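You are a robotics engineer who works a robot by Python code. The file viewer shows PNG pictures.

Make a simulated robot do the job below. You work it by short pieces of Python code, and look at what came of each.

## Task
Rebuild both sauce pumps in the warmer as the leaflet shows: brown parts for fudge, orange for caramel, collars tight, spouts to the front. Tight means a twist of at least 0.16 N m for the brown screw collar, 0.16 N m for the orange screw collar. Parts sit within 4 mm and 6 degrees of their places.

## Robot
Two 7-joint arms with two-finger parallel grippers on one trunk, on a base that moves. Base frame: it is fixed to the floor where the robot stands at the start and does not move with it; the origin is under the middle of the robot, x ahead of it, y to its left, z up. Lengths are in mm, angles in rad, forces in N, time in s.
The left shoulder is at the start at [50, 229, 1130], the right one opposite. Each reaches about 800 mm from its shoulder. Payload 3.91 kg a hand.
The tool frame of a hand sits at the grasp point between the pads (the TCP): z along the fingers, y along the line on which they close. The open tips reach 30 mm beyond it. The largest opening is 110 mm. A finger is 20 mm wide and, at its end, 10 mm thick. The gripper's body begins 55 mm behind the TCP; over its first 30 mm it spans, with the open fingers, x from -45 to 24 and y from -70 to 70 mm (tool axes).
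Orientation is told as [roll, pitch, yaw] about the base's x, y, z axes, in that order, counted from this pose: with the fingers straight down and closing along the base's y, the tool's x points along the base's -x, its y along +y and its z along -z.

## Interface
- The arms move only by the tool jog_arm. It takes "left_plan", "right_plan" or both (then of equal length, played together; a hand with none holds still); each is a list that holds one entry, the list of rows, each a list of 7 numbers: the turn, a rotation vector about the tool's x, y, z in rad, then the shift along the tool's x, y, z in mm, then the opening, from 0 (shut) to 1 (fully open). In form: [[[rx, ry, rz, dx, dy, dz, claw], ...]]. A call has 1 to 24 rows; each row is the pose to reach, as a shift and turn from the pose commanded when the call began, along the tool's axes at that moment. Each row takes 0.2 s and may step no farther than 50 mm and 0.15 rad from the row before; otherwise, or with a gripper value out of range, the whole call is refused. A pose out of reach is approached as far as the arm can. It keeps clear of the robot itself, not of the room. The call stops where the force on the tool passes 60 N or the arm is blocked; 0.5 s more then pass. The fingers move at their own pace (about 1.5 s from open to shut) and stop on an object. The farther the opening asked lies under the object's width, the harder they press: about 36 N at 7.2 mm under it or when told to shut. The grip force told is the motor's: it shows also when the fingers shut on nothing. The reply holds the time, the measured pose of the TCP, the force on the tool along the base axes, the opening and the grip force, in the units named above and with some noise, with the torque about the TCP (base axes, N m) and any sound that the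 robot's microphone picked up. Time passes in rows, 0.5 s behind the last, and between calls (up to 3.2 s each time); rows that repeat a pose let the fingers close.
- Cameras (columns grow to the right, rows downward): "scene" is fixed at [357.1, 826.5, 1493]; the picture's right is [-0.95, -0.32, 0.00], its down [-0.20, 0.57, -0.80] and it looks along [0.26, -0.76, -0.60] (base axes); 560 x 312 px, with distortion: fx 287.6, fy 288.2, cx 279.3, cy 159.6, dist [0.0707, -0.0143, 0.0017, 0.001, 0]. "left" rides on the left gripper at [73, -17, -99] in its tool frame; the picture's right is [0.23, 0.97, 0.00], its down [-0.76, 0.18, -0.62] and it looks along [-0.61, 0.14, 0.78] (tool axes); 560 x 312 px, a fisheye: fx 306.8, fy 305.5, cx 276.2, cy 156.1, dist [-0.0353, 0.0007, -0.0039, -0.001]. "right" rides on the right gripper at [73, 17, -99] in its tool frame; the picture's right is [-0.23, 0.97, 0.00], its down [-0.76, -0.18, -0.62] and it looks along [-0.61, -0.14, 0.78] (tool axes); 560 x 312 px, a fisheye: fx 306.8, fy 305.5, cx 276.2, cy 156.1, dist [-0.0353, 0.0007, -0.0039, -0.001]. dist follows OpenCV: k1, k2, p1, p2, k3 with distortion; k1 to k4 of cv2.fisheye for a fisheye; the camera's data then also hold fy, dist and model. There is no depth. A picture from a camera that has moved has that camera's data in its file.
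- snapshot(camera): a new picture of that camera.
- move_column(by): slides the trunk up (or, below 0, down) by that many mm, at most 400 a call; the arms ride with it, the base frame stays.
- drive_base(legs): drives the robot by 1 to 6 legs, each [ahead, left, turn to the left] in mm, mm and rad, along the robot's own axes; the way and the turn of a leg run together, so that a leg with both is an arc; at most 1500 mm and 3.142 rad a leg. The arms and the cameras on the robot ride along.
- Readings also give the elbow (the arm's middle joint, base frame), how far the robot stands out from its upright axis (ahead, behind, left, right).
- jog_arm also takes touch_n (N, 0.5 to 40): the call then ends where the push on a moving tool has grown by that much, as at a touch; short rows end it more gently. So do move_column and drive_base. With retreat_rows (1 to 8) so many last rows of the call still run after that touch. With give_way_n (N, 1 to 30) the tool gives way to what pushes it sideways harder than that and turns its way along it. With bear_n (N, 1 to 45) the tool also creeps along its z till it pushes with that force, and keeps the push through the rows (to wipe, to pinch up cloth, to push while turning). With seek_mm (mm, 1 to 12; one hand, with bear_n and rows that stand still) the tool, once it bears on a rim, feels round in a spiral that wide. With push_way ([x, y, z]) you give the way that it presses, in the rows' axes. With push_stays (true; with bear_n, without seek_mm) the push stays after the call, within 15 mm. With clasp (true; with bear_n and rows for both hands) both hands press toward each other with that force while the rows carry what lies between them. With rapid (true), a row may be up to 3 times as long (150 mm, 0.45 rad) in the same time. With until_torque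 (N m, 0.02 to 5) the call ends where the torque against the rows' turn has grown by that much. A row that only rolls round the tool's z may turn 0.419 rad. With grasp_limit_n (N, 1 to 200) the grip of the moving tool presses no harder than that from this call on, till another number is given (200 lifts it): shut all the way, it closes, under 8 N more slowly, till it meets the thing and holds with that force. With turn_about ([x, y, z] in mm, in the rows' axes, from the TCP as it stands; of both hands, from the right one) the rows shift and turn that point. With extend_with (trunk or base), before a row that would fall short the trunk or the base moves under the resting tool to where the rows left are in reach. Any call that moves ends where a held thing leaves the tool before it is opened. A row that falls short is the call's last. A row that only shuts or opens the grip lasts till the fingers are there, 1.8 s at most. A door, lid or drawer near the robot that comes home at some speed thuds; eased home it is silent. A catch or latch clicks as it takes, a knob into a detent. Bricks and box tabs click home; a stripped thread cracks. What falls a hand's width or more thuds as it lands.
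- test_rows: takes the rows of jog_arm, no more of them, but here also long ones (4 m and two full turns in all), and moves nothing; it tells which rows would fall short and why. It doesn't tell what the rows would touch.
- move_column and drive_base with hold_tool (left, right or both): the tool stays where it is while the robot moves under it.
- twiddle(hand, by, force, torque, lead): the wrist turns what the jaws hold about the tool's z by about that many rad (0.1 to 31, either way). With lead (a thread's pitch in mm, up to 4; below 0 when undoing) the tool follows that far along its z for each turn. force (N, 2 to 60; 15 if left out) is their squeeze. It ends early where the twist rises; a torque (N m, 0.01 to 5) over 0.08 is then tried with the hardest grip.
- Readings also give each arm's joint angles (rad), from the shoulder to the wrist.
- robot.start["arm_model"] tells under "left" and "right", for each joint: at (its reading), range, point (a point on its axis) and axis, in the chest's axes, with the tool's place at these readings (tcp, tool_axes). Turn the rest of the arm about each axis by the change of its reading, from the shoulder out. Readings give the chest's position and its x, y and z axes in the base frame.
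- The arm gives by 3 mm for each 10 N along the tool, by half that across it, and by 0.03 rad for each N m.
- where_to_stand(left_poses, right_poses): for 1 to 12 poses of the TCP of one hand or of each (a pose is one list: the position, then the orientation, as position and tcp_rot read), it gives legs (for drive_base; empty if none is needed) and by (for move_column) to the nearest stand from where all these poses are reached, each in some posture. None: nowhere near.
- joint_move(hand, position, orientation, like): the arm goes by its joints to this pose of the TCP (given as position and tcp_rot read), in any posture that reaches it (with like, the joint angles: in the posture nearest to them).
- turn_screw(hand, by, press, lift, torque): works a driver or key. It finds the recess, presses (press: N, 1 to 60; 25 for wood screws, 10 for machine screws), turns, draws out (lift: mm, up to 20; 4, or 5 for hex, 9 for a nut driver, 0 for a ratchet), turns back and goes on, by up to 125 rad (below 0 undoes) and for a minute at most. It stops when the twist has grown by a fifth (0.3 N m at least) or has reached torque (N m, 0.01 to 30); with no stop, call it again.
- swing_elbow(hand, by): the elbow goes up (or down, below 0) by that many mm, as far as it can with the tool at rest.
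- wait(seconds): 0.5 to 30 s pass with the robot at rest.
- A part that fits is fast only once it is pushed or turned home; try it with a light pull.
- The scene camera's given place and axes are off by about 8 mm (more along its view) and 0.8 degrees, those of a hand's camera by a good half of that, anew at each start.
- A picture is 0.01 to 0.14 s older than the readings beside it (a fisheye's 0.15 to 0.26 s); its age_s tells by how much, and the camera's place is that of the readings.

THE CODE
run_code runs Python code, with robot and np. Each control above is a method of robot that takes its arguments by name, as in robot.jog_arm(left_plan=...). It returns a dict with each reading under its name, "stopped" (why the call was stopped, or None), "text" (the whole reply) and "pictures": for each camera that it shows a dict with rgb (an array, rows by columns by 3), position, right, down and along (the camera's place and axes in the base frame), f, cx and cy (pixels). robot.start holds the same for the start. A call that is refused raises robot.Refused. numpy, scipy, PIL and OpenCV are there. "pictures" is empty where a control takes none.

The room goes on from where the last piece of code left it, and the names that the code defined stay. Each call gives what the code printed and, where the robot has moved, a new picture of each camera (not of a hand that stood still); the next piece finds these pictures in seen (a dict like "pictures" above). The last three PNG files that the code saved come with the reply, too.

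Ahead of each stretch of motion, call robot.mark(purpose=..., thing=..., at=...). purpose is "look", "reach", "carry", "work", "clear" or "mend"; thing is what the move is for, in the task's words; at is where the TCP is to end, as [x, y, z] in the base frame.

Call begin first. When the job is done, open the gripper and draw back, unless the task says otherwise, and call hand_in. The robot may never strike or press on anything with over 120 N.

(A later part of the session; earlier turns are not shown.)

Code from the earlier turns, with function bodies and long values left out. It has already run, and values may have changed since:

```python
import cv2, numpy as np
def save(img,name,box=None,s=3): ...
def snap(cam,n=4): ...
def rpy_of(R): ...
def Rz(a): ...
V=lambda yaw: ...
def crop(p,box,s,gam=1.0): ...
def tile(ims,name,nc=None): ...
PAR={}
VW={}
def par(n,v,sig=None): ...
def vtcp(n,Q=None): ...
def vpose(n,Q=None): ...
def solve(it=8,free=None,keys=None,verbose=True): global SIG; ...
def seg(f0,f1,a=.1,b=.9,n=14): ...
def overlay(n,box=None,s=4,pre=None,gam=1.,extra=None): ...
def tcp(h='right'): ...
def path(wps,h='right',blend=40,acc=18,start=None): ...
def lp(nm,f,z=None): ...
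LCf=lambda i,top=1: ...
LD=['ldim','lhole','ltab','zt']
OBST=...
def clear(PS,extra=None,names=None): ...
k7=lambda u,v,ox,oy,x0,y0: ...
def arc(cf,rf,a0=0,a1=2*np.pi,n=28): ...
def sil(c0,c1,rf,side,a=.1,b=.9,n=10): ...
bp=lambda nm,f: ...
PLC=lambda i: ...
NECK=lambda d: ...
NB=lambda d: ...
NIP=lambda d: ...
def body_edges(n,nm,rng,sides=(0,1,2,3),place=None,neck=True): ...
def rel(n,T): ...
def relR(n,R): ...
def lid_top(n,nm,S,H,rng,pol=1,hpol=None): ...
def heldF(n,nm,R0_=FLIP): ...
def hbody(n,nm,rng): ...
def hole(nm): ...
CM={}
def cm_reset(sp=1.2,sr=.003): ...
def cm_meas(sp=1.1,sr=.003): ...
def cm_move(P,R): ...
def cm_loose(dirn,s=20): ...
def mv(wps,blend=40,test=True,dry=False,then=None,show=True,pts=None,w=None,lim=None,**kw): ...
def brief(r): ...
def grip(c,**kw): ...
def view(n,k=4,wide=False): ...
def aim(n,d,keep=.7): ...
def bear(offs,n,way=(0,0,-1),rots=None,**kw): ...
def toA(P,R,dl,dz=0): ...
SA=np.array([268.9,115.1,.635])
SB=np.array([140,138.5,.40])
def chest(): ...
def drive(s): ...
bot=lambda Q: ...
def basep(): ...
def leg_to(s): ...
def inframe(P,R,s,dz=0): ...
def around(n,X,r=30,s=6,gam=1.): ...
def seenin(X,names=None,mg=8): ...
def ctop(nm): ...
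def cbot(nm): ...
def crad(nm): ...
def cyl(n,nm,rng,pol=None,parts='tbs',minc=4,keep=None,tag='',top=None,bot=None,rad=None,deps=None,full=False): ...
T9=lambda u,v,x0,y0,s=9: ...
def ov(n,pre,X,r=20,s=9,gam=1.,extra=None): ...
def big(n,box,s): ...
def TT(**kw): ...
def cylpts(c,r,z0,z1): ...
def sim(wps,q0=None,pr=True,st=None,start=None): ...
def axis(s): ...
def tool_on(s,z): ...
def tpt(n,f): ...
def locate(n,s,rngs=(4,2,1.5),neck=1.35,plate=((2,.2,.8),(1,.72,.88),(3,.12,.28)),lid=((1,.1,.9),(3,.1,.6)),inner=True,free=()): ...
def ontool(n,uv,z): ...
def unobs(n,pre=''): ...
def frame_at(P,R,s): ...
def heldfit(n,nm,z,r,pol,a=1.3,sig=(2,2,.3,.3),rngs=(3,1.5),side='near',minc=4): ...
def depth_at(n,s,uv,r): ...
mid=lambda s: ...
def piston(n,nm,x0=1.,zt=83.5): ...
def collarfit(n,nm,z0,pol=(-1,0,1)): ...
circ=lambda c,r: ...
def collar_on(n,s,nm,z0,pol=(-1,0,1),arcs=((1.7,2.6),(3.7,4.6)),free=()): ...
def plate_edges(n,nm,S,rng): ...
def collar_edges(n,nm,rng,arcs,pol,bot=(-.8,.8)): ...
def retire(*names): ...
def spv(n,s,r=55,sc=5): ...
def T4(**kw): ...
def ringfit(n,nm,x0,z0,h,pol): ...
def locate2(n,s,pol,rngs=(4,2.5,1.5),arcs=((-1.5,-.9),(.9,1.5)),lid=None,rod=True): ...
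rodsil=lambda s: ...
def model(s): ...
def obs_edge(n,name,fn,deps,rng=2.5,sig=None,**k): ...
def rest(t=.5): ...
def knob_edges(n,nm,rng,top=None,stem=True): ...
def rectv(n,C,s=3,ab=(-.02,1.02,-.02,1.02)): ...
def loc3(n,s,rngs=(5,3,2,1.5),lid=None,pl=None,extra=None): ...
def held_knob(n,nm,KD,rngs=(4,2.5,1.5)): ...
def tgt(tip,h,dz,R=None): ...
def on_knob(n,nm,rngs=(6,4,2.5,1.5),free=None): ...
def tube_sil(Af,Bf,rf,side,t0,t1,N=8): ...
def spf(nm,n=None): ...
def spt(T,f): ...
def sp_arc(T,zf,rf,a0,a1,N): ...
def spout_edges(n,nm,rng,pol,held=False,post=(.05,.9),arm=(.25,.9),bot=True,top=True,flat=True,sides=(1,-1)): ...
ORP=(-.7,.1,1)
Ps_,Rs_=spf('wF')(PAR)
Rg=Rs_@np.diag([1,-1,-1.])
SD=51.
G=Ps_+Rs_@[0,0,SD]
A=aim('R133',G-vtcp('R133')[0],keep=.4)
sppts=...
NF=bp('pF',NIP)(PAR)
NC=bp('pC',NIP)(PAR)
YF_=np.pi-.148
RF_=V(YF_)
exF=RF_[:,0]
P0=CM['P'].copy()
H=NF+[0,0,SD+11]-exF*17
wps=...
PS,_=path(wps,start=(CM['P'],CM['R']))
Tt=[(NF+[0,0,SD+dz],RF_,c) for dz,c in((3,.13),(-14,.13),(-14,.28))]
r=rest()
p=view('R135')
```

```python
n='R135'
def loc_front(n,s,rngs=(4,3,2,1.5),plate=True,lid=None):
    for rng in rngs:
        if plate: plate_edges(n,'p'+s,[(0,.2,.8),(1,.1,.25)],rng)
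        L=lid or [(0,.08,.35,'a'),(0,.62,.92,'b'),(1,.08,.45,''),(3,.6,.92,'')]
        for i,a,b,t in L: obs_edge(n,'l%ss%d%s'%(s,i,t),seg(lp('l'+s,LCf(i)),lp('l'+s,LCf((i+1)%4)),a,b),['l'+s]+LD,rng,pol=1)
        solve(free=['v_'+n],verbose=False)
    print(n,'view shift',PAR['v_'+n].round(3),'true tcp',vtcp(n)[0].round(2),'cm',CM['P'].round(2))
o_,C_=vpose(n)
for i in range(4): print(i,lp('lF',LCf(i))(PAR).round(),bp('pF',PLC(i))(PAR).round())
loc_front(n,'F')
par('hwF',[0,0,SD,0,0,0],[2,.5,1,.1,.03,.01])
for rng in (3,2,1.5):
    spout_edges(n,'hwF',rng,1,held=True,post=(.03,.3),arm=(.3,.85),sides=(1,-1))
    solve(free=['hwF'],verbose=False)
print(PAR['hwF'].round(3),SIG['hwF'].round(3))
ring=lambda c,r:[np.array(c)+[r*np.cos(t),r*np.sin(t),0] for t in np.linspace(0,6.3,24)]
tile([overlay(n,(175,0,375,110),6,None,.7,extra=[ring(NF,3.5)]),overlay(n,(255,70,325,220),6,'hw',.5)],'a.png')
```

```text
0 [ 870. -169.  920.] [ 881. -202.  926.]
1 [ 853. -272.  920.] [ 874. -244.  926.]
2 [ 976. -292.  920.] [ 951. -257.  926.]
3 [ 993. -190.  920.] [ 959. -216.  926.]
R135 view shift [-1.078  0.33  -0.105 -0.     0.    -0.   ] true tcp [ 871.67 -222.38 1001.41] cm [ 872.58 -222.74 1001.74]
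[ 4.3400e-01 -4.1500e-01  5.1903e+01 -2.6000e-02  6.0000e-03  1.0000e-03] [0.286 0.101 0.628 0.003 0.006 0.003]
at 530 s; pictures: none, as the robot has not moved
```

View /workdir/runs/start0/a.png

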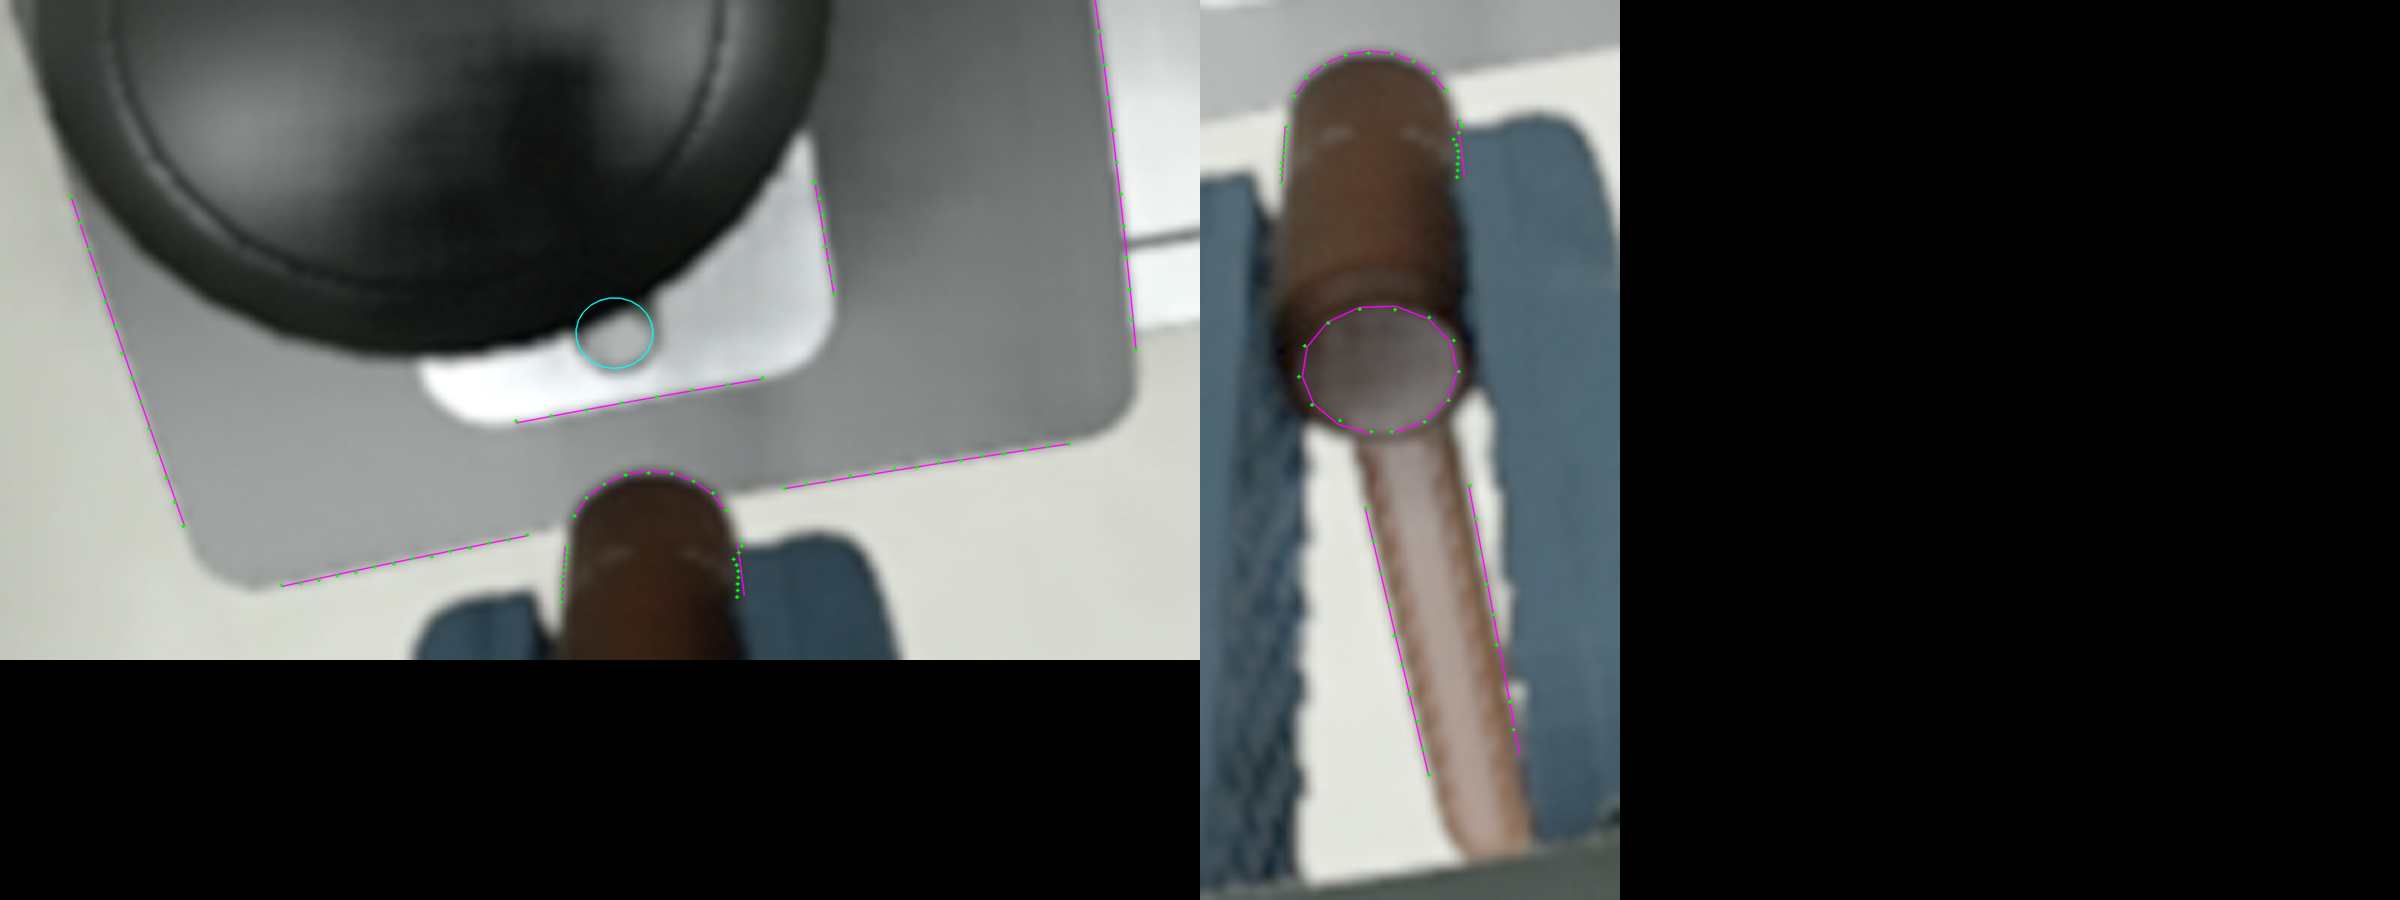

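```python
hs=PAR['hwF'][:3].copy();hs[0]=.3;hs[2]=51.6
RF_=V(np.pi-.148+.026);NF2=NF+[0,-.2,0]
T_=tgt(NF2,hs,3.5,RF_);A=aim('R135',T_-vtcp('R135')[0],keep=.8);print(T_.round(2),A.round(2))
r=mv([(A+[-2,0,3],RF_,0.,8),(A,RF_,0.,4)],blend=5,lim=6)
rest();n='R136';p=view(n);loc_front(n,'F',plate=False,lid=[(0,.08,.25,'a'),(0,.72,.92,'b'),(1,.08,.45,''),(3,.75,.92,'')])
print('post - nipple',(vtcp(n)[0]+vtcp(n)[1]@hs-NF2).round(2))
save(overlay(n,(175,0,385,150),7,None,.7,extra=[ring(NF,3.5)]),'a.png',s=1)
```

```text
[ 888.99 -225.74  994.89] [ 889.72 -226.02  995.16]
t=530.9 p=[890.1, -227.8, 995.8] rot=[-0.001, 0.0, 3.022] F=[0.6, -0.6, 0.2] M=[0.0, -0.01, -0.02] w=14.5 g=35.7
   q=[1.168, 1.747, -1.138, 1.447, -1.504, 1.614, 0.464] el=[601.8, -308.7, 1171.6]
   rows 4 off [ 0.5 -0.6  0.5] [0.002 0.    0.004]
R136 view shift [-0.622  0.99  -0.365  0.     0.     0.   ] true tcp [ 889.77 -225.46  995.16] cm [ 889.86 -226.13  995.23]
post - nipple [0.76 0.35 3.76]
at 531 s; pictures: scene, right, a.png
```

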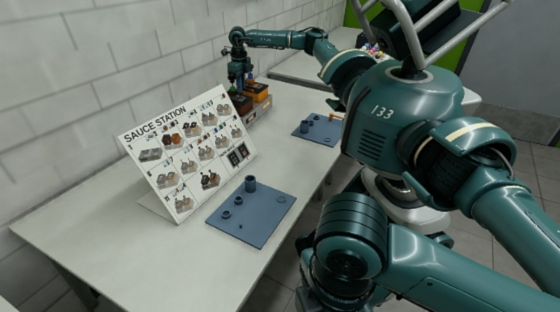

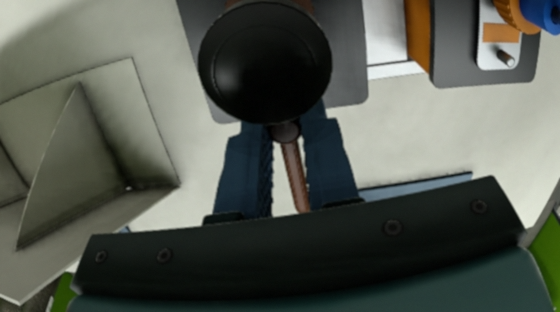

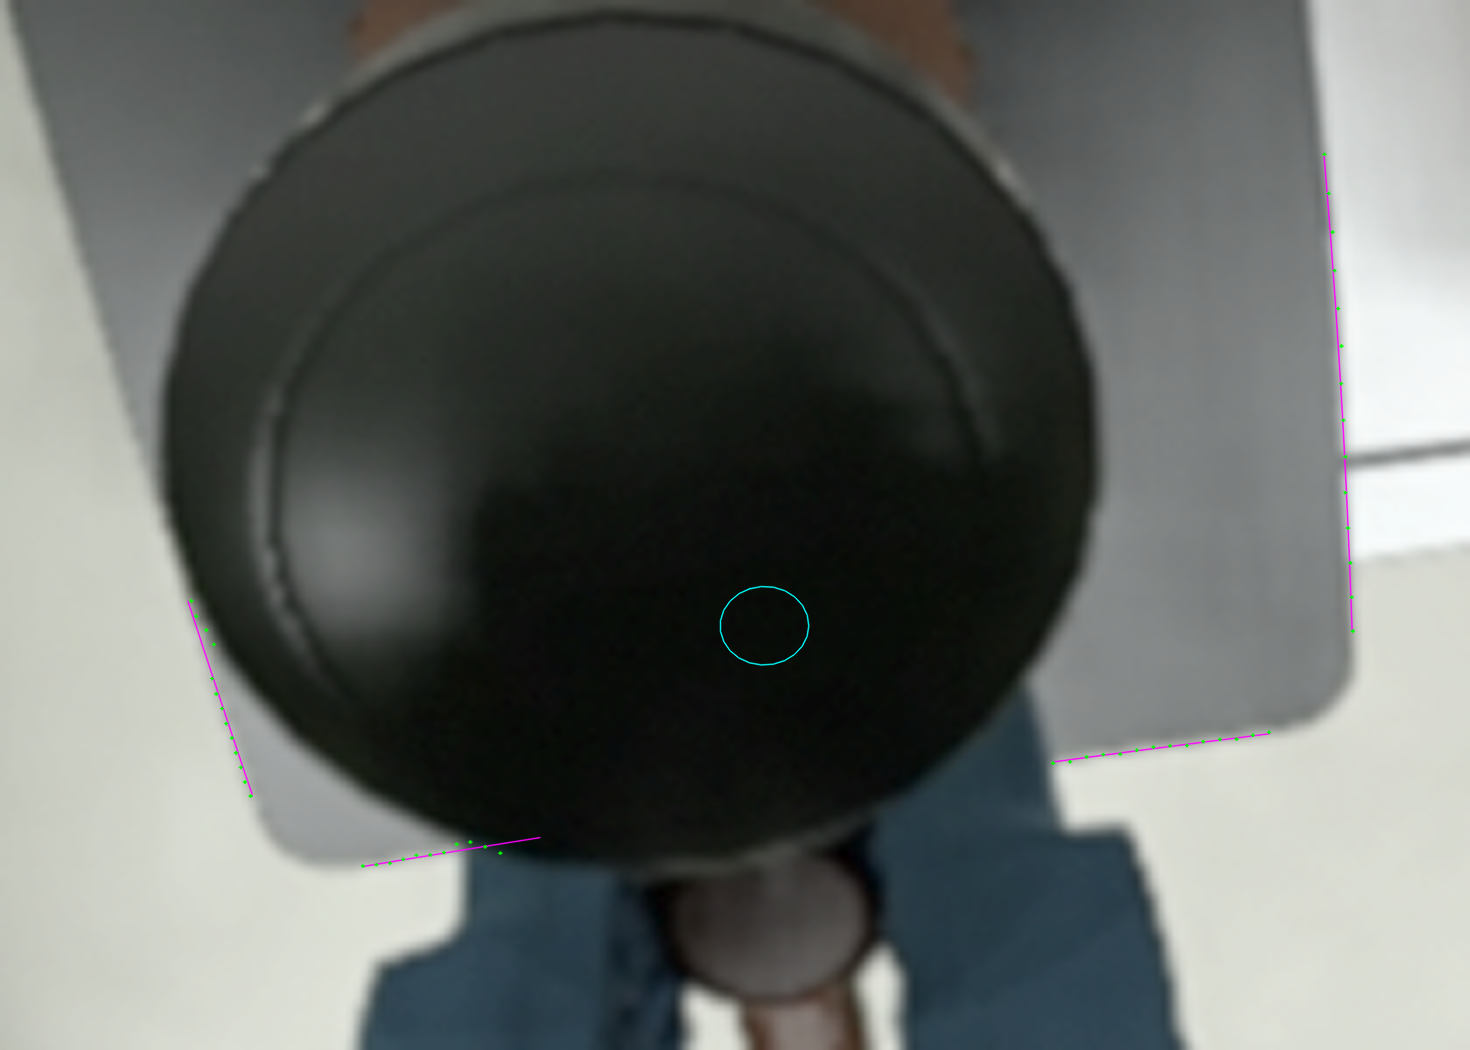

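```python
n='R136';e=vtcp(n)[0]+vtcp(n)[1]@hs-NF2
A=aim(n,[-e[0],-e[1],-2.2],keep=.9);print(A.round(2))
r=mv([(A,None,0.,3),(A+[0,0,-18],None,0.,4)],blend=1,touch_n=3)
r=rest();print(r.get('right_mean force'),tcp()[0]);n='R137';p=view(n)
print('post - nipple (readings)',(vtcp(n)[0]+[-.7,.8,-.3]+vtcp(n)[1]@hs-NF2).round(2))
S_=snap('scene',6);tile([crop(p,(160,0,400,200),4,.7),crop(S_,(215,55,270,110),14)],'a.png')
```

```text
[ 889.09 -226.41  993.02]
t=533.3 p=[889.1, -226.8, 978.2] rot=[-0.001, 0.002, 3.022] F=[-0.9, -0.3, -0.1] M=[0.01, -0.09, 0.01] w=14.5 g=36.1
   q=[1.141, 1.756, -1.18, 1.461, -1.491, 1.546, 0.468] el=[598.8, -309.1, 1173.8] 
   STOP: stopped in row 6 (right hand): the force on the tool changed by as much as was asked; the commanded pose now l 
   heard: snap
   rows 6 off [-0.2  0.1  0. ] [ 0.    -0.002  0.003]
[-0.68, 0.39, 0.84] [ 888.89735086 -226.29432951  977.52003707]
post - nipple (readings) [ -0.79   0.15 -13.86]
at 534 s; pictures: scene, right, a.png
```

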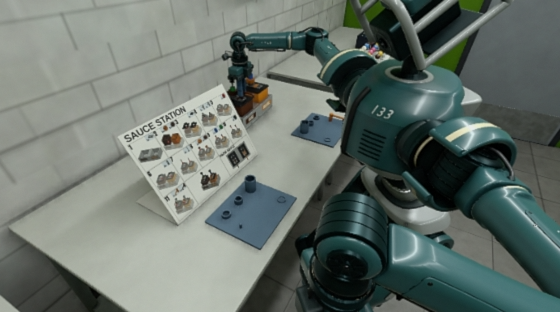

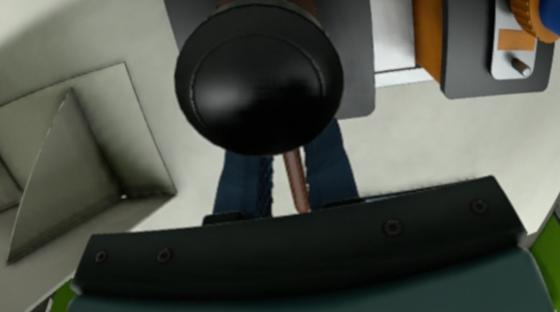

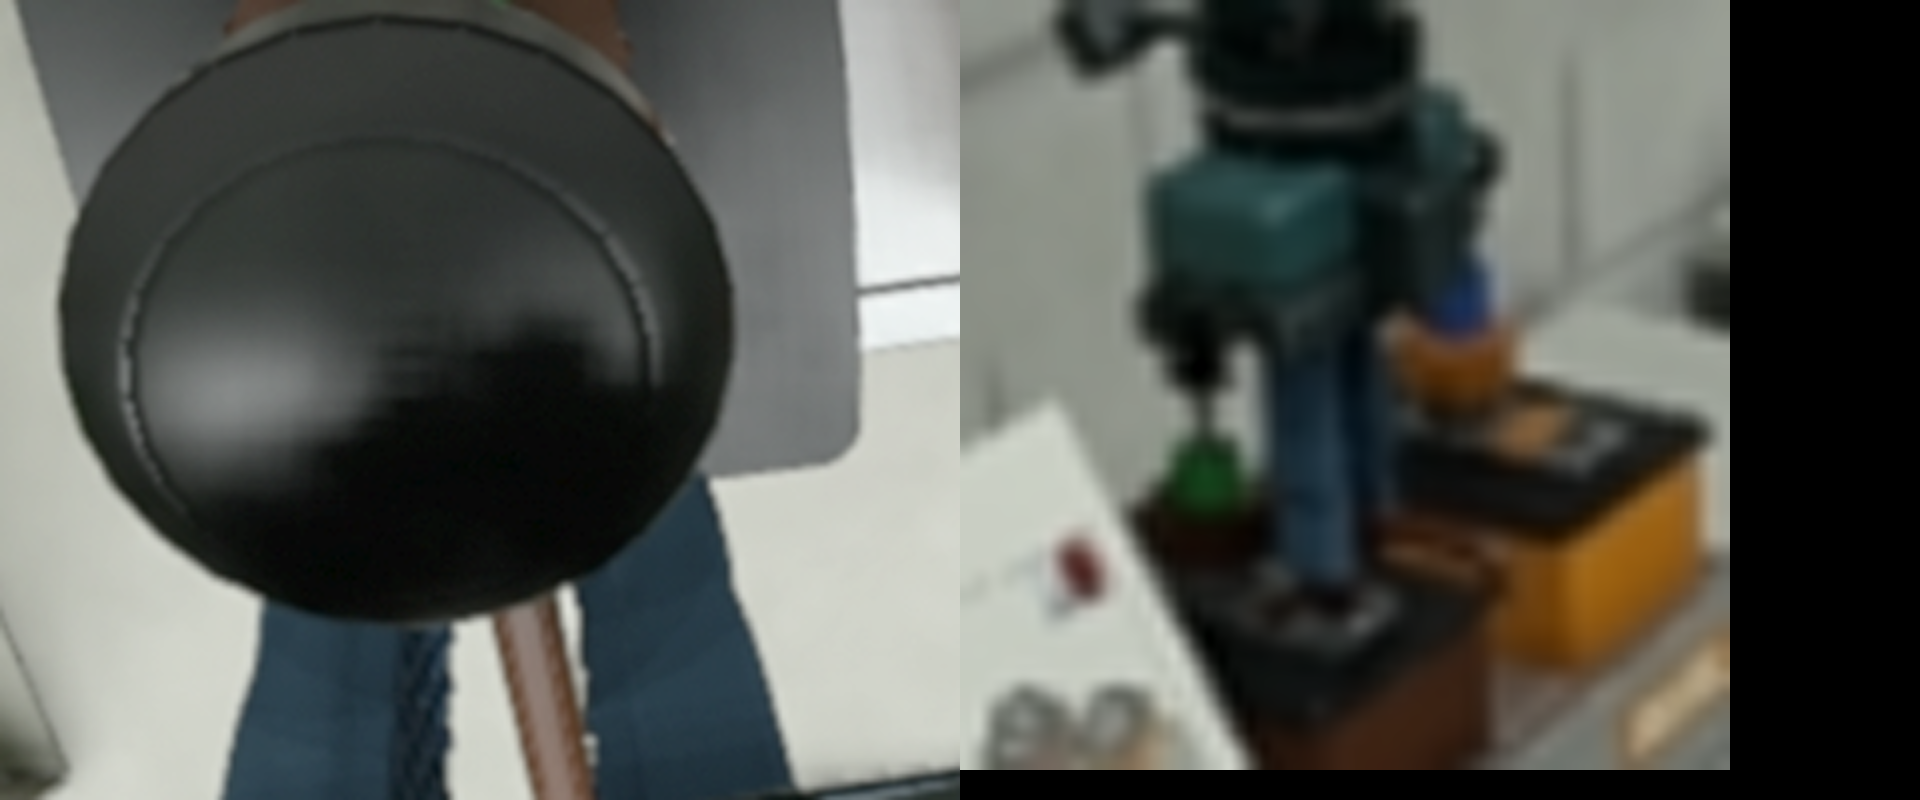

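```python
P0=CM['P'].copy()
OBST['spoutF_on']=sppts@RF_.T+np.r_[NF2[:2],NF2[2]-13.5+SD]
robot.mark(purpose='clear',thing='brown spout on the fudge pump',at=[float(x) for x in P0+[-8,1,40]])
r=grip(.28)
p=view('R138');tile([crop(VW['R137']['p'],(200,100,380,230),5,.7),crop(p,(200,100,380,230),5,.7)],'a.png')
Ps_,Rs_=spf('wC')(PAR);RgC=Rs_@np.diag([1,-1,-1.]);G=Ps_+Rs_@[0,0,SD];print(G.round(1))
Pa,Ra=inframe(G+Rs_@[0,0,52],RgC,SB);print(Pa.round(1),np.round(rpy_of(Ra),2))
wps=[(P0+[-3,0,42],None,.28,25),((800,-250,1015),None,.28),(Pa,Ra,.28)]
PS,_=path(wps,blend=25,start=(CM['P'],CM['R']));clear(PS);r=mv(wps,blend=25,dry=True)
```

```text
grip w 30.5 g 0.0 F [-0.7, 0.4, 0.1] 
[ 511.7 -384.8  854.1]
[ 748.9 -311.1  906.1] [ 0.    0.03 -3.09]
10 {'leaf': (95, 0), 'jarF': (48, 0), 'jarC': (71, 5), 'warmer': (75, 7), 'lidF': (40, 0), 'lidC': (69, 5), 'pumpF': (20, 0), 'tubeF': (394, 0), 'tubeC': (123, 9), 'spoutC': (217, 9), 'pumpC': (71, 9), 'rodF': (34, 0), 'rodC': (75, 6), 'knobC_on': (60, 6), 'knobF_on': (21, 0), 'spoutF_on': (7, 0)}
10 rows (each 1): every row is in reach
at 534 s; pictures: scene, right, a.png
```

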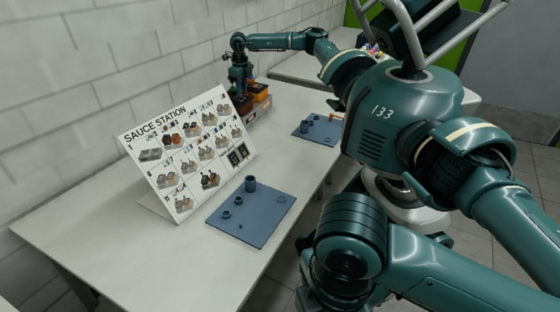

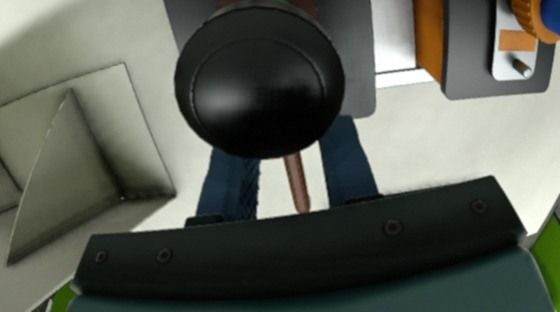

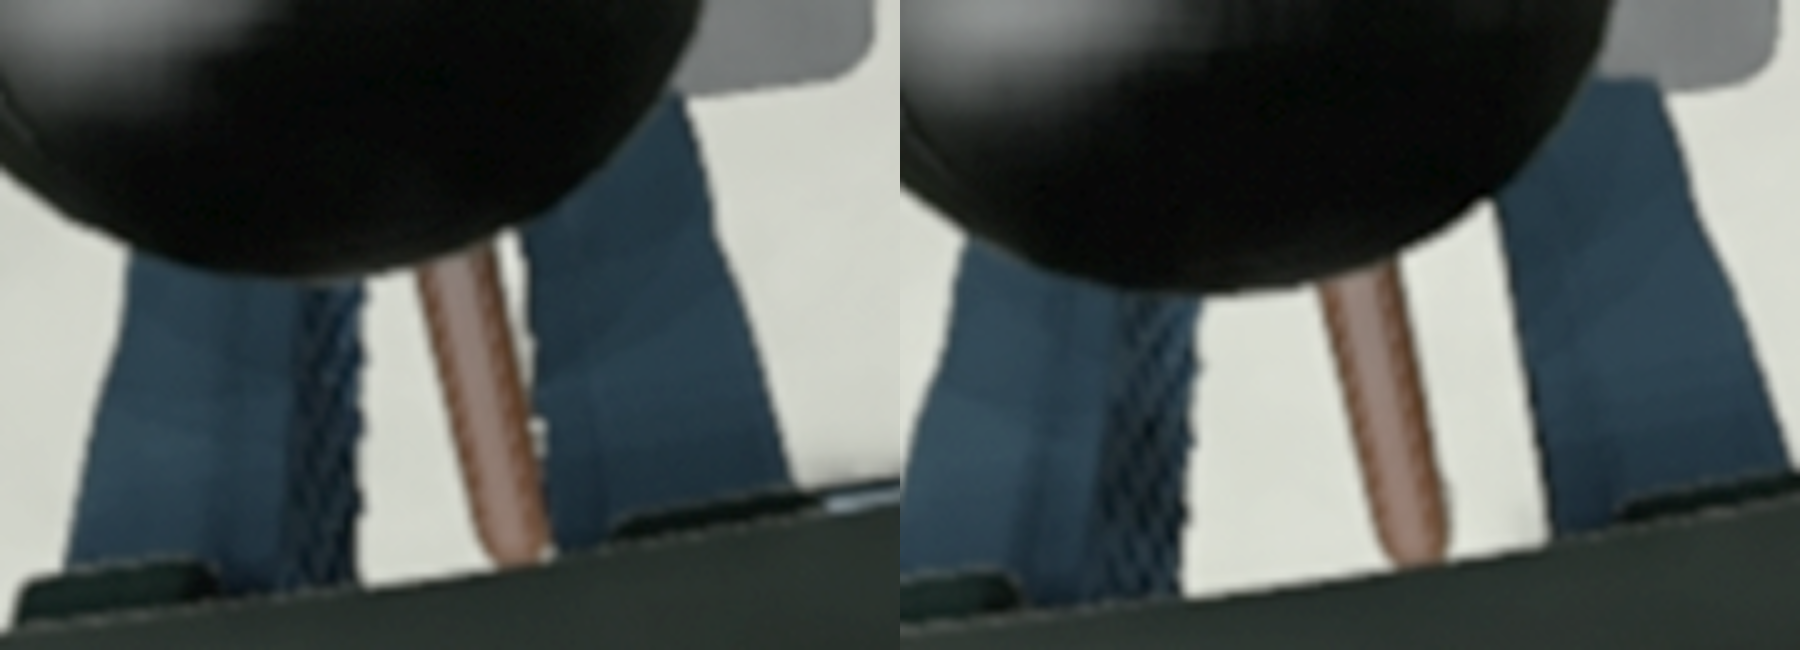

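```python
robot.mark(purpose='reach',thing='orange spout',at=[float(x) for x in G])
r=mv(wps,blend=25,lim=5)
r=drive(SB)
rest();n='R139';p=view(n);print(tcp()[0],rpy_of(tcp()[1]))
for rng in (5,3,2,1.5):
    spout_edges(n,'wC',rng,ORP)
    solve(free=['wC','v_'+n,'v_R121','v_R120'],verbose=False,keys=lambda k:k[0] in(n,'R120','R121') and k[1][0]=='w')
print(PAR['wC'].round(3),SIG['wC'].round(3),PAR['v_'+n].round(3),vtcp(n)[0].round(2),CM['P'].round(2))
tile([cv2.resize(p['rgb'],None,fx=2,fy=2,interpolation=cv2.INTER_CUBIC)[:, 200:920],overlay(n,None,5,'w',.7)],'a.png')
```

```text
t=536.7 p=[747.6, -310.6, 906.5] rot=[-0.001, 0.03, -3.091] F=[-0.3, -0.3, -0.5] M=[0.01, -0.01, -0.02] w=30.5 g=0.1
   q=[1.269, 2.224, -1.665, 1.824, -1.473, 1.173, 0.152] el=[462.4, -347.8, 1201.1]
   rows 10 off [-1.1  0.7 -0.2] [ 0.003  0.002 -0.   ]
t=538.4 p=[512.4, -382.6, 906.7] rot=[-0.001, 0.031, 2.968] F=[0.1, -0.5, -0.2] M=[-0.03, -0.01, 0.01] w=30.5 g=0.0
   q=[1.269, 2.224, -1.665, 1.824, -1.475, 1.173, 0.154] el=[226.8, -355.8, 1199.9]
   base [139.2, 137.4, 0.404] (array([ 140.4,  136.9, 1152.4]), 0.40659871740041137)
[ 512.35173942 -382.85874317  906.16495565] [-6.88750745e-04  3.05543049e-02  2.96811353e+00]
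[ 5.13990e+02 -3.85481e+02  8.03460e+02 -1.80000e-01 -3.30000e-02
 -1.00000e-03] [0.361 0.312 0.42  0.002 0.003 0.003] [-0.22  -0.373 -0.    -0.     0.     0.   ] [ 512.13 -383.12  906.14] [ 513.06 -383.29  906.37]
at 539 s; pictures: scene, right, left, a.png
```

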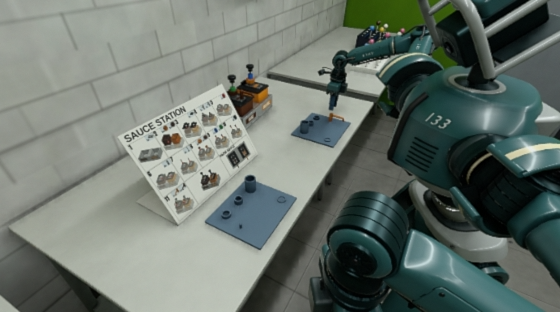

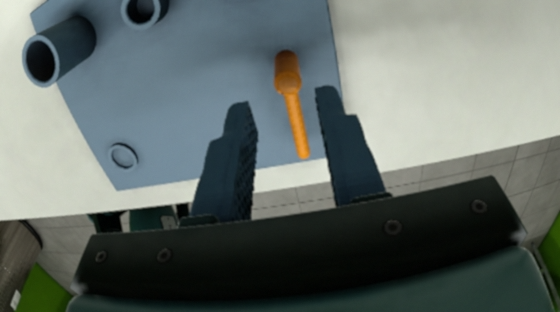

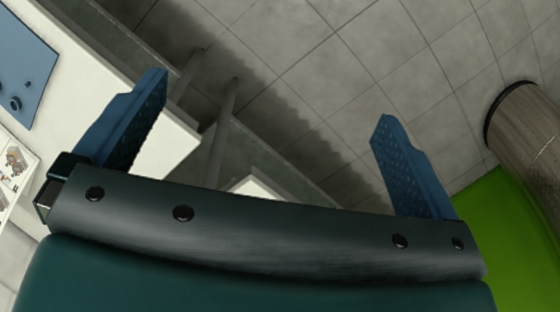

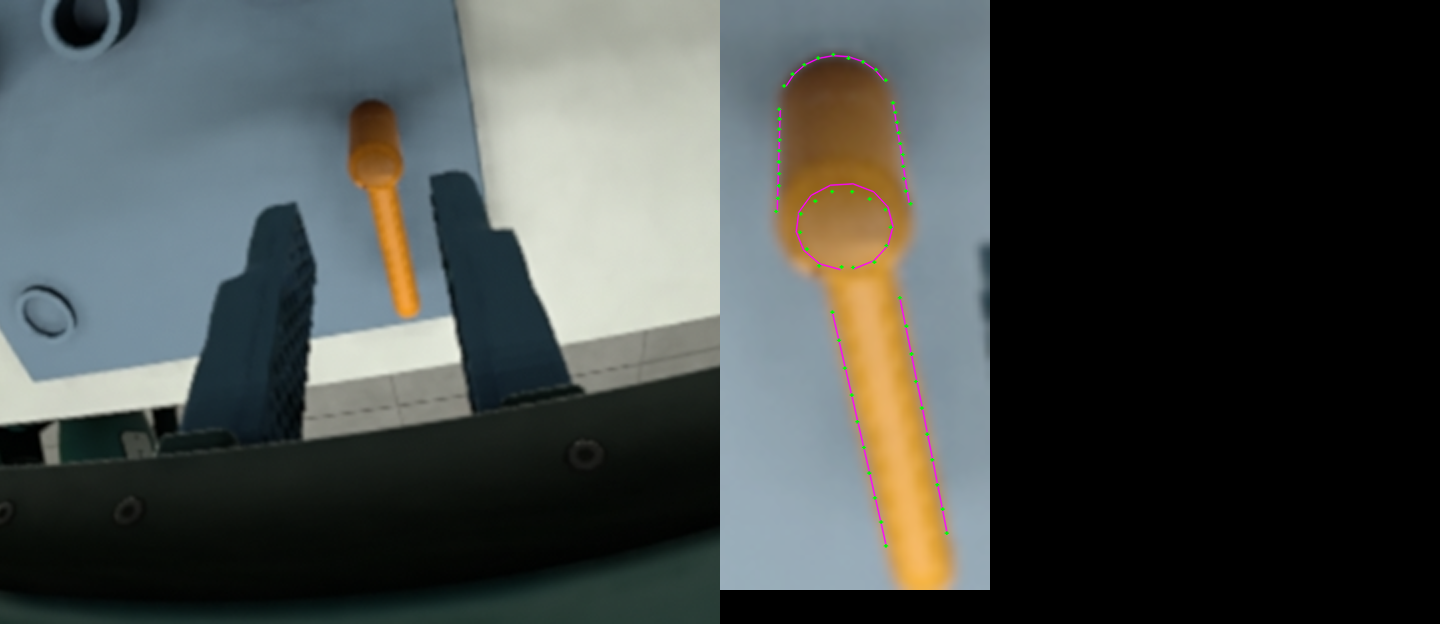

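```python
Ps_,Rs_=spf('wC')(PAR);Rg=Rs_@np.diag([1,-1,-1.]);G=Ps_+Rs_@[0,0,SD]
A=aim('R139',G-vtcp('R139')[0],keep=.5);print(G.round(2),A.round(2))
OBST.pop('spoutC')
wps=[(A+Rs_@[0,0,24],Rg,.28,20),(A,None,.28,12)]
r=mv(wps,blend=10,then=0.,lim=8)
p=view('R140');save(p['rgb'],'a.png',s=2)
# plan the carry (nothing moves)
RC_=V(np.pi-.138);exC=RC_[:,0];P0=CM['P'].copy();H=NC+[0,0,SD+12]-exC*22
Pa,Ra=inframe(H,RC_,SA);print(H.round(1),Pa.round(1))
wps=[(P0+[0,0,24],None,0.,10),(P0+[0,0,65],None,0.,30),(Pa,Ra,0.)]
PS,_=path(wps,start=(CM['P'],CM['R']));clear([(a,b,.13) for a,b,c in PS],sppts);r=mv(wps,dry=True)
# the drive, as an arc of the hand
b0=np.array(basep());b1=np.array(SA);PSd=[]
for t in np.linspace(0,1,15):
    b=b0+(b1-b0)*t;Z=Rz(b[2]-b0[2]);PSd.append((Z@(Pa-[b0[0],b0[1],0])+[b[0],b[1],0],Z@Ra,.13))
clear(PSd,sppts)
```

```text
[ 512.37 -385.13  854.43] [ 512.83 -385.22  854.55]
t=540.9 p=[511.4, -384.8, 854.7] rot=[-0.001, 0.028, 2.963] F=[-0.5, -0.2, 0.1] M=[0.0, -0.01, -0.01] w=14.5 g=36.2
   q=[1.271, 2.15, -1.824, 1.768, -1.499, 1.018, 0.166] el=[245.8, -358.2, 1193.9]
   rows 6 off [-0.9  0.2 -0.3] [ 0.003  0.004 -0.   ]
[ 849.1 -372.4 1002.3] [ 594.8 -469.4 1002.3]
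10 {'leaf': (364, 0), 'jarF': (280, 0), 'jarC': (234, 5), 'warmer': (237, 0), 'lidF': (278, 0), 'lidC': (229, 5), 'pumpF': (333, 9), 'tubeF': (493, 0), 'tubeC': (91, 0), 'pumpC': (264, 7), 'rodF': (337, 9), 'rodC': (262, 8), 'knobC_on': (244, 9), 'knobF_on': (321, 9), 'spoutF_on': (274, 6)}
10 rows (each 1): every row is in reach
15 {'leaf': (244, 14), 'jarF': (99, 14), 'jarC': (38, 14), 'warmer': (84, 14), 'lidF': (94, 14), 'lidC': (30, 14), 'pumpF': (111, 14), 'tubeF': (508, 14), 'tubeC': (185, 7), 'pumpC': (40, 14), 'rodF': (95, 14), 'rodC': (53, 14), 'knobC_on': (38, 14), 'knobF_on': (76, 14), 'spoutF_on': (113, 14)}
at 541 s; pictures: scene, right, a.png
```

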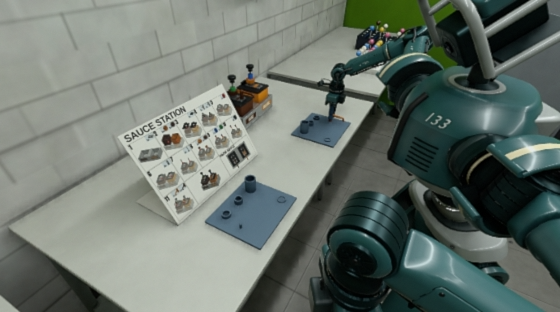

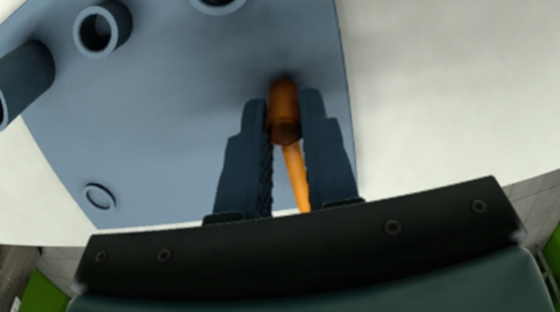

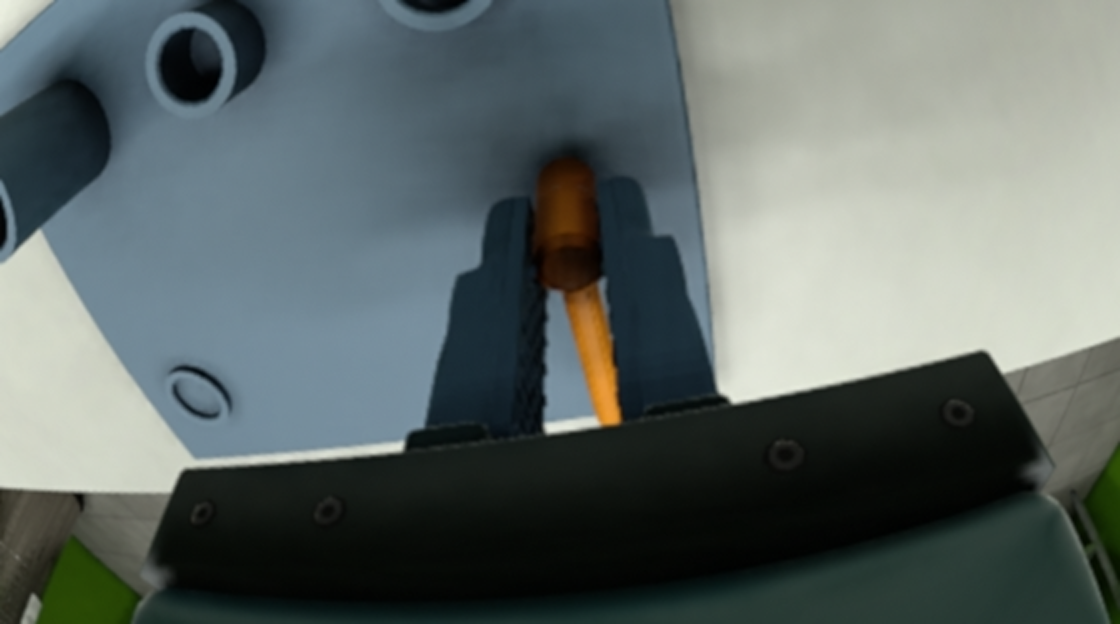

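```python
robot.mark(purpose='carry',thing='orange spout',at=[float(x) for x in NC+[0,0,SD-13.5]])
r=mv(wps,lim=6,pts=sppts,w=14.5)
r=drive(SA)
r=rest();n='R141';p=view(n);save(p['rgb'],'b.png',s=3);print(tcp()[0],rpy_of(tcp()[1]))
loc_front(n,'C',rngs=(5,4,3,2,1.5))
par('hwC',[0,0,SD,0,0,0],[2,.5,1,.1,.03,.01])
for rng in (3,2,1.5):
    spout_edges(n,'hwC',rng,(-.2,.4,1),held=True,post=(.03,.3),arm=(.3,.85),sides=(1,-1))
    solve(free=['hwC'],verbose=False)
print(PAR['hwC'].round(3),SIG['hwC'].round(3))
tile([overlay(n,(175,0,375,150),4.8,None,.7,extra=[ring(NC,3.5)]),overlay(n,(255,70,325,220),6,'hw',.5)],'a.png')
```

```text
t=543.2 p=[592.7, -469.5, 1000.3] rot=[-0.006, -0.002, 2.778] F=[-0.3, 0.1, 0.1] M=[0.01, 0.0, -0.02] w=14.5 g=36.1
   q=[1.152, 1.946, -1.262, 1.203, -1.395, 1.55, 0.049] el=[314.8, -360.5, 1193.7]
   rows 10 off [-2.   0.5 -1.6] [0.007 0.    0.003]
t=544.9 p=[848.8, -374.6, 1000.7] rot=[-0.001, -0.003, 3.001] F=[0.4, 0.4, -0.1] M=[-0.02, 0.02, 0.02] w=14.5 g=36.2
   q=[1.15, 1.944, -1.258, 1.203, -1.4, 1.552, 0.051] el=[553.7, -331.1, 1196.2]
   base [267.7, 115.9, 0.633] (array([ 270.4,  113.6, 1149.3]), 0.6315607210076397)
[ 849.10401031 -374.91796359 1000.78605122] [-1.35698275e-03 -3.19718891e-03  3.00213630e+00]
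R141 view shift [-0.53   0.785 -0.24   0.     0.    -0.   ] true tcp [ 848.36 -374.37 1000.65] cm [ 850.01 -375.06 1001.35]
[ 6.2600e-01 -5.9100e-01  5.0994e+01  7.0000e-03 -1.0000e-02  2.0000e-03] [0.305 0.114 0.677 0.004 0.007 0.004]
at 545 s; pictures: scene, right, left, b.png, a.png
```

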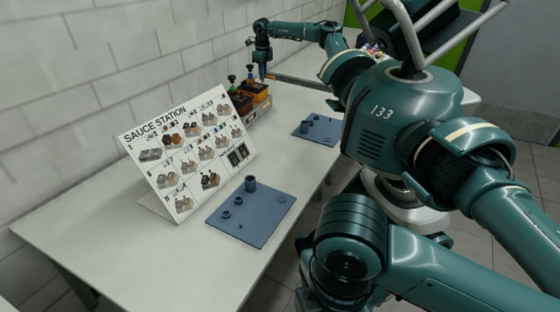

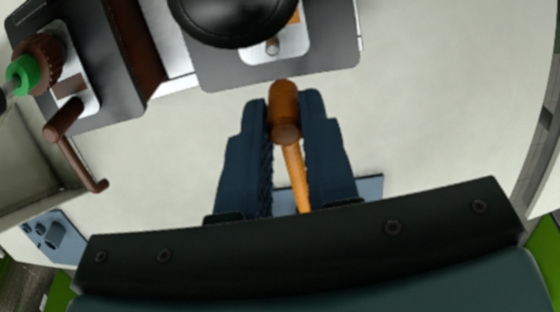

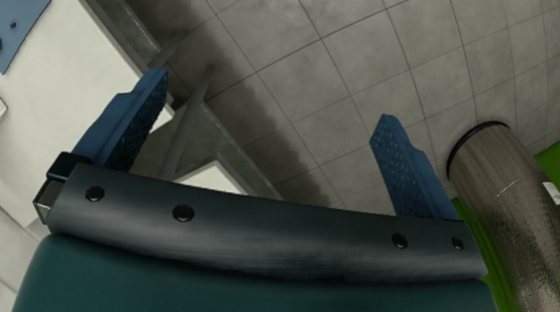

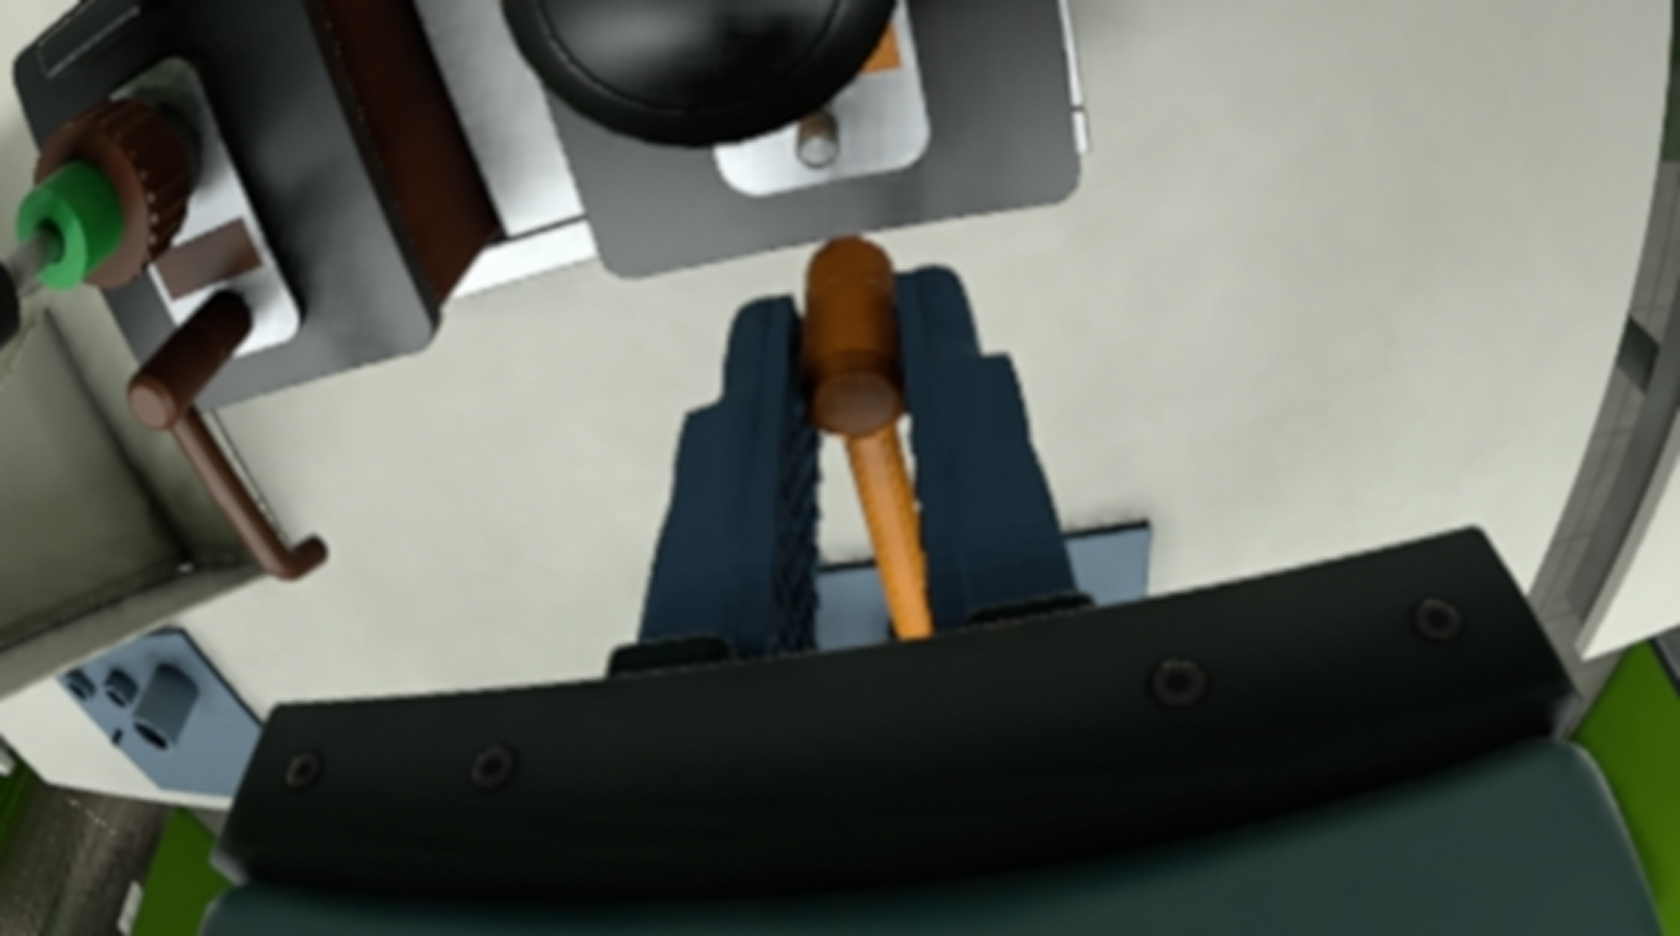

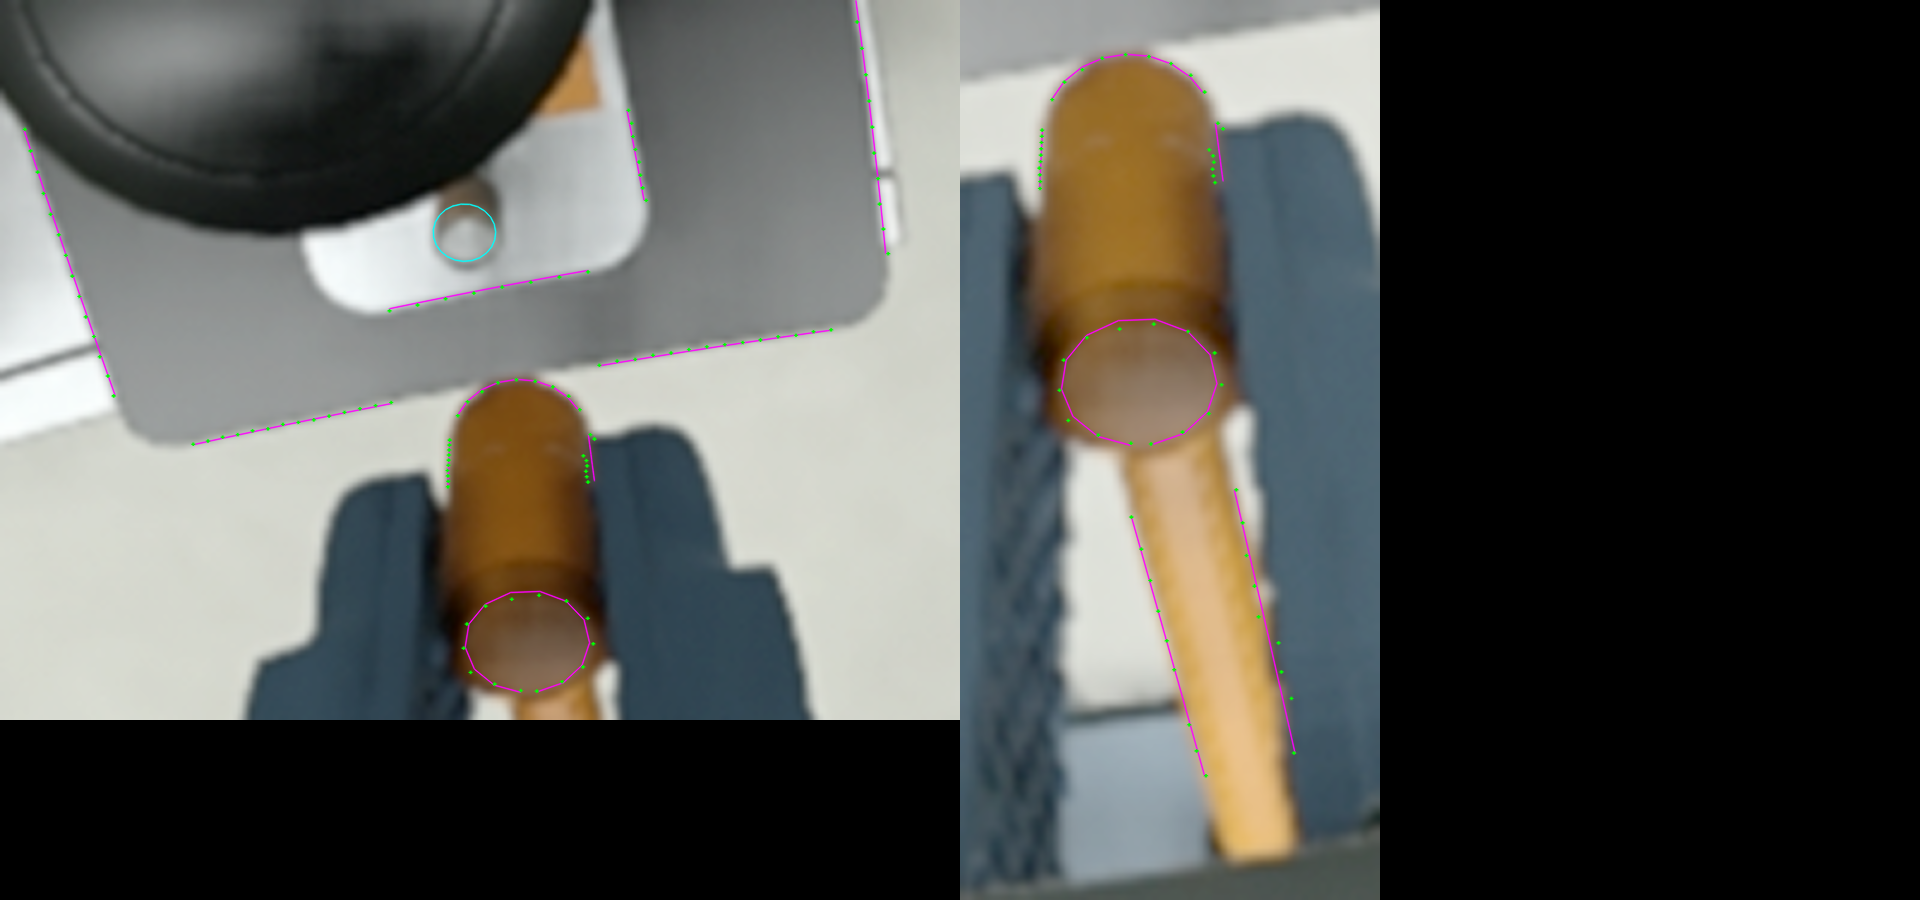

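```python
hs=np.array([.55,-.5,51.0]);NC2=NC+[-.3,-.25,0];RC_=V(np.pi-.138-.003)
T_=tgt(NC2,hs,3.5,RC_);A=aim('R141',T_-vtcp('R141')[0],keep=.5);print(T_.round(2),A.round(2))
r=mv([(A+[-3,0,3],RC_,0.,9),(A,RC_,0.,4)],blend=5,lim=6)
rest();n='R142';p=view(n);loc_front(n,'C',plate=False,lid=[(0,.08,.18,'a'),(0,.74,.92,'b'),(1,.08,.45,''),(3,.82,.93,'')])
print('post - nipple',(vtcp(n)[0]+vtcp(n)[1]@hs-NC2).round(2))
save(overlay(n,(175,0,385,150),7,None,.7,extra=[ring(NC,3.5)]),'a.png',s=1)
```

```text
[ 870.   -376.14  993.75] [ 870.82 -376.48  994.11]
t=547.4 p=[868.6, -375.9, 992.3] rot=[-0.001, -0.003, 3.003] F=[0.2, 0.1, 0.3] M=[0.01, 0.01, -0.02] w=14.5 g=35.8
   q=[1.129, 1.868, -1.234, 1.096, -1.417, 1.553, 0.019] el=[575.1, -322.3, 1187.2]
   rows 4 off [-2.2 -0.3 -1.3] [0.002 0.003 0.002]
R142 view shift [-0.701  0.433  0.382  0.     0.     0.   ] true tcp [ 867.88 -376.35  993.44] cm [ 869.91 -376.59  993.59]
post - nipple [-2.3  -0.07  3.19]
at 548 s; pictures: scene, right, a.png
```

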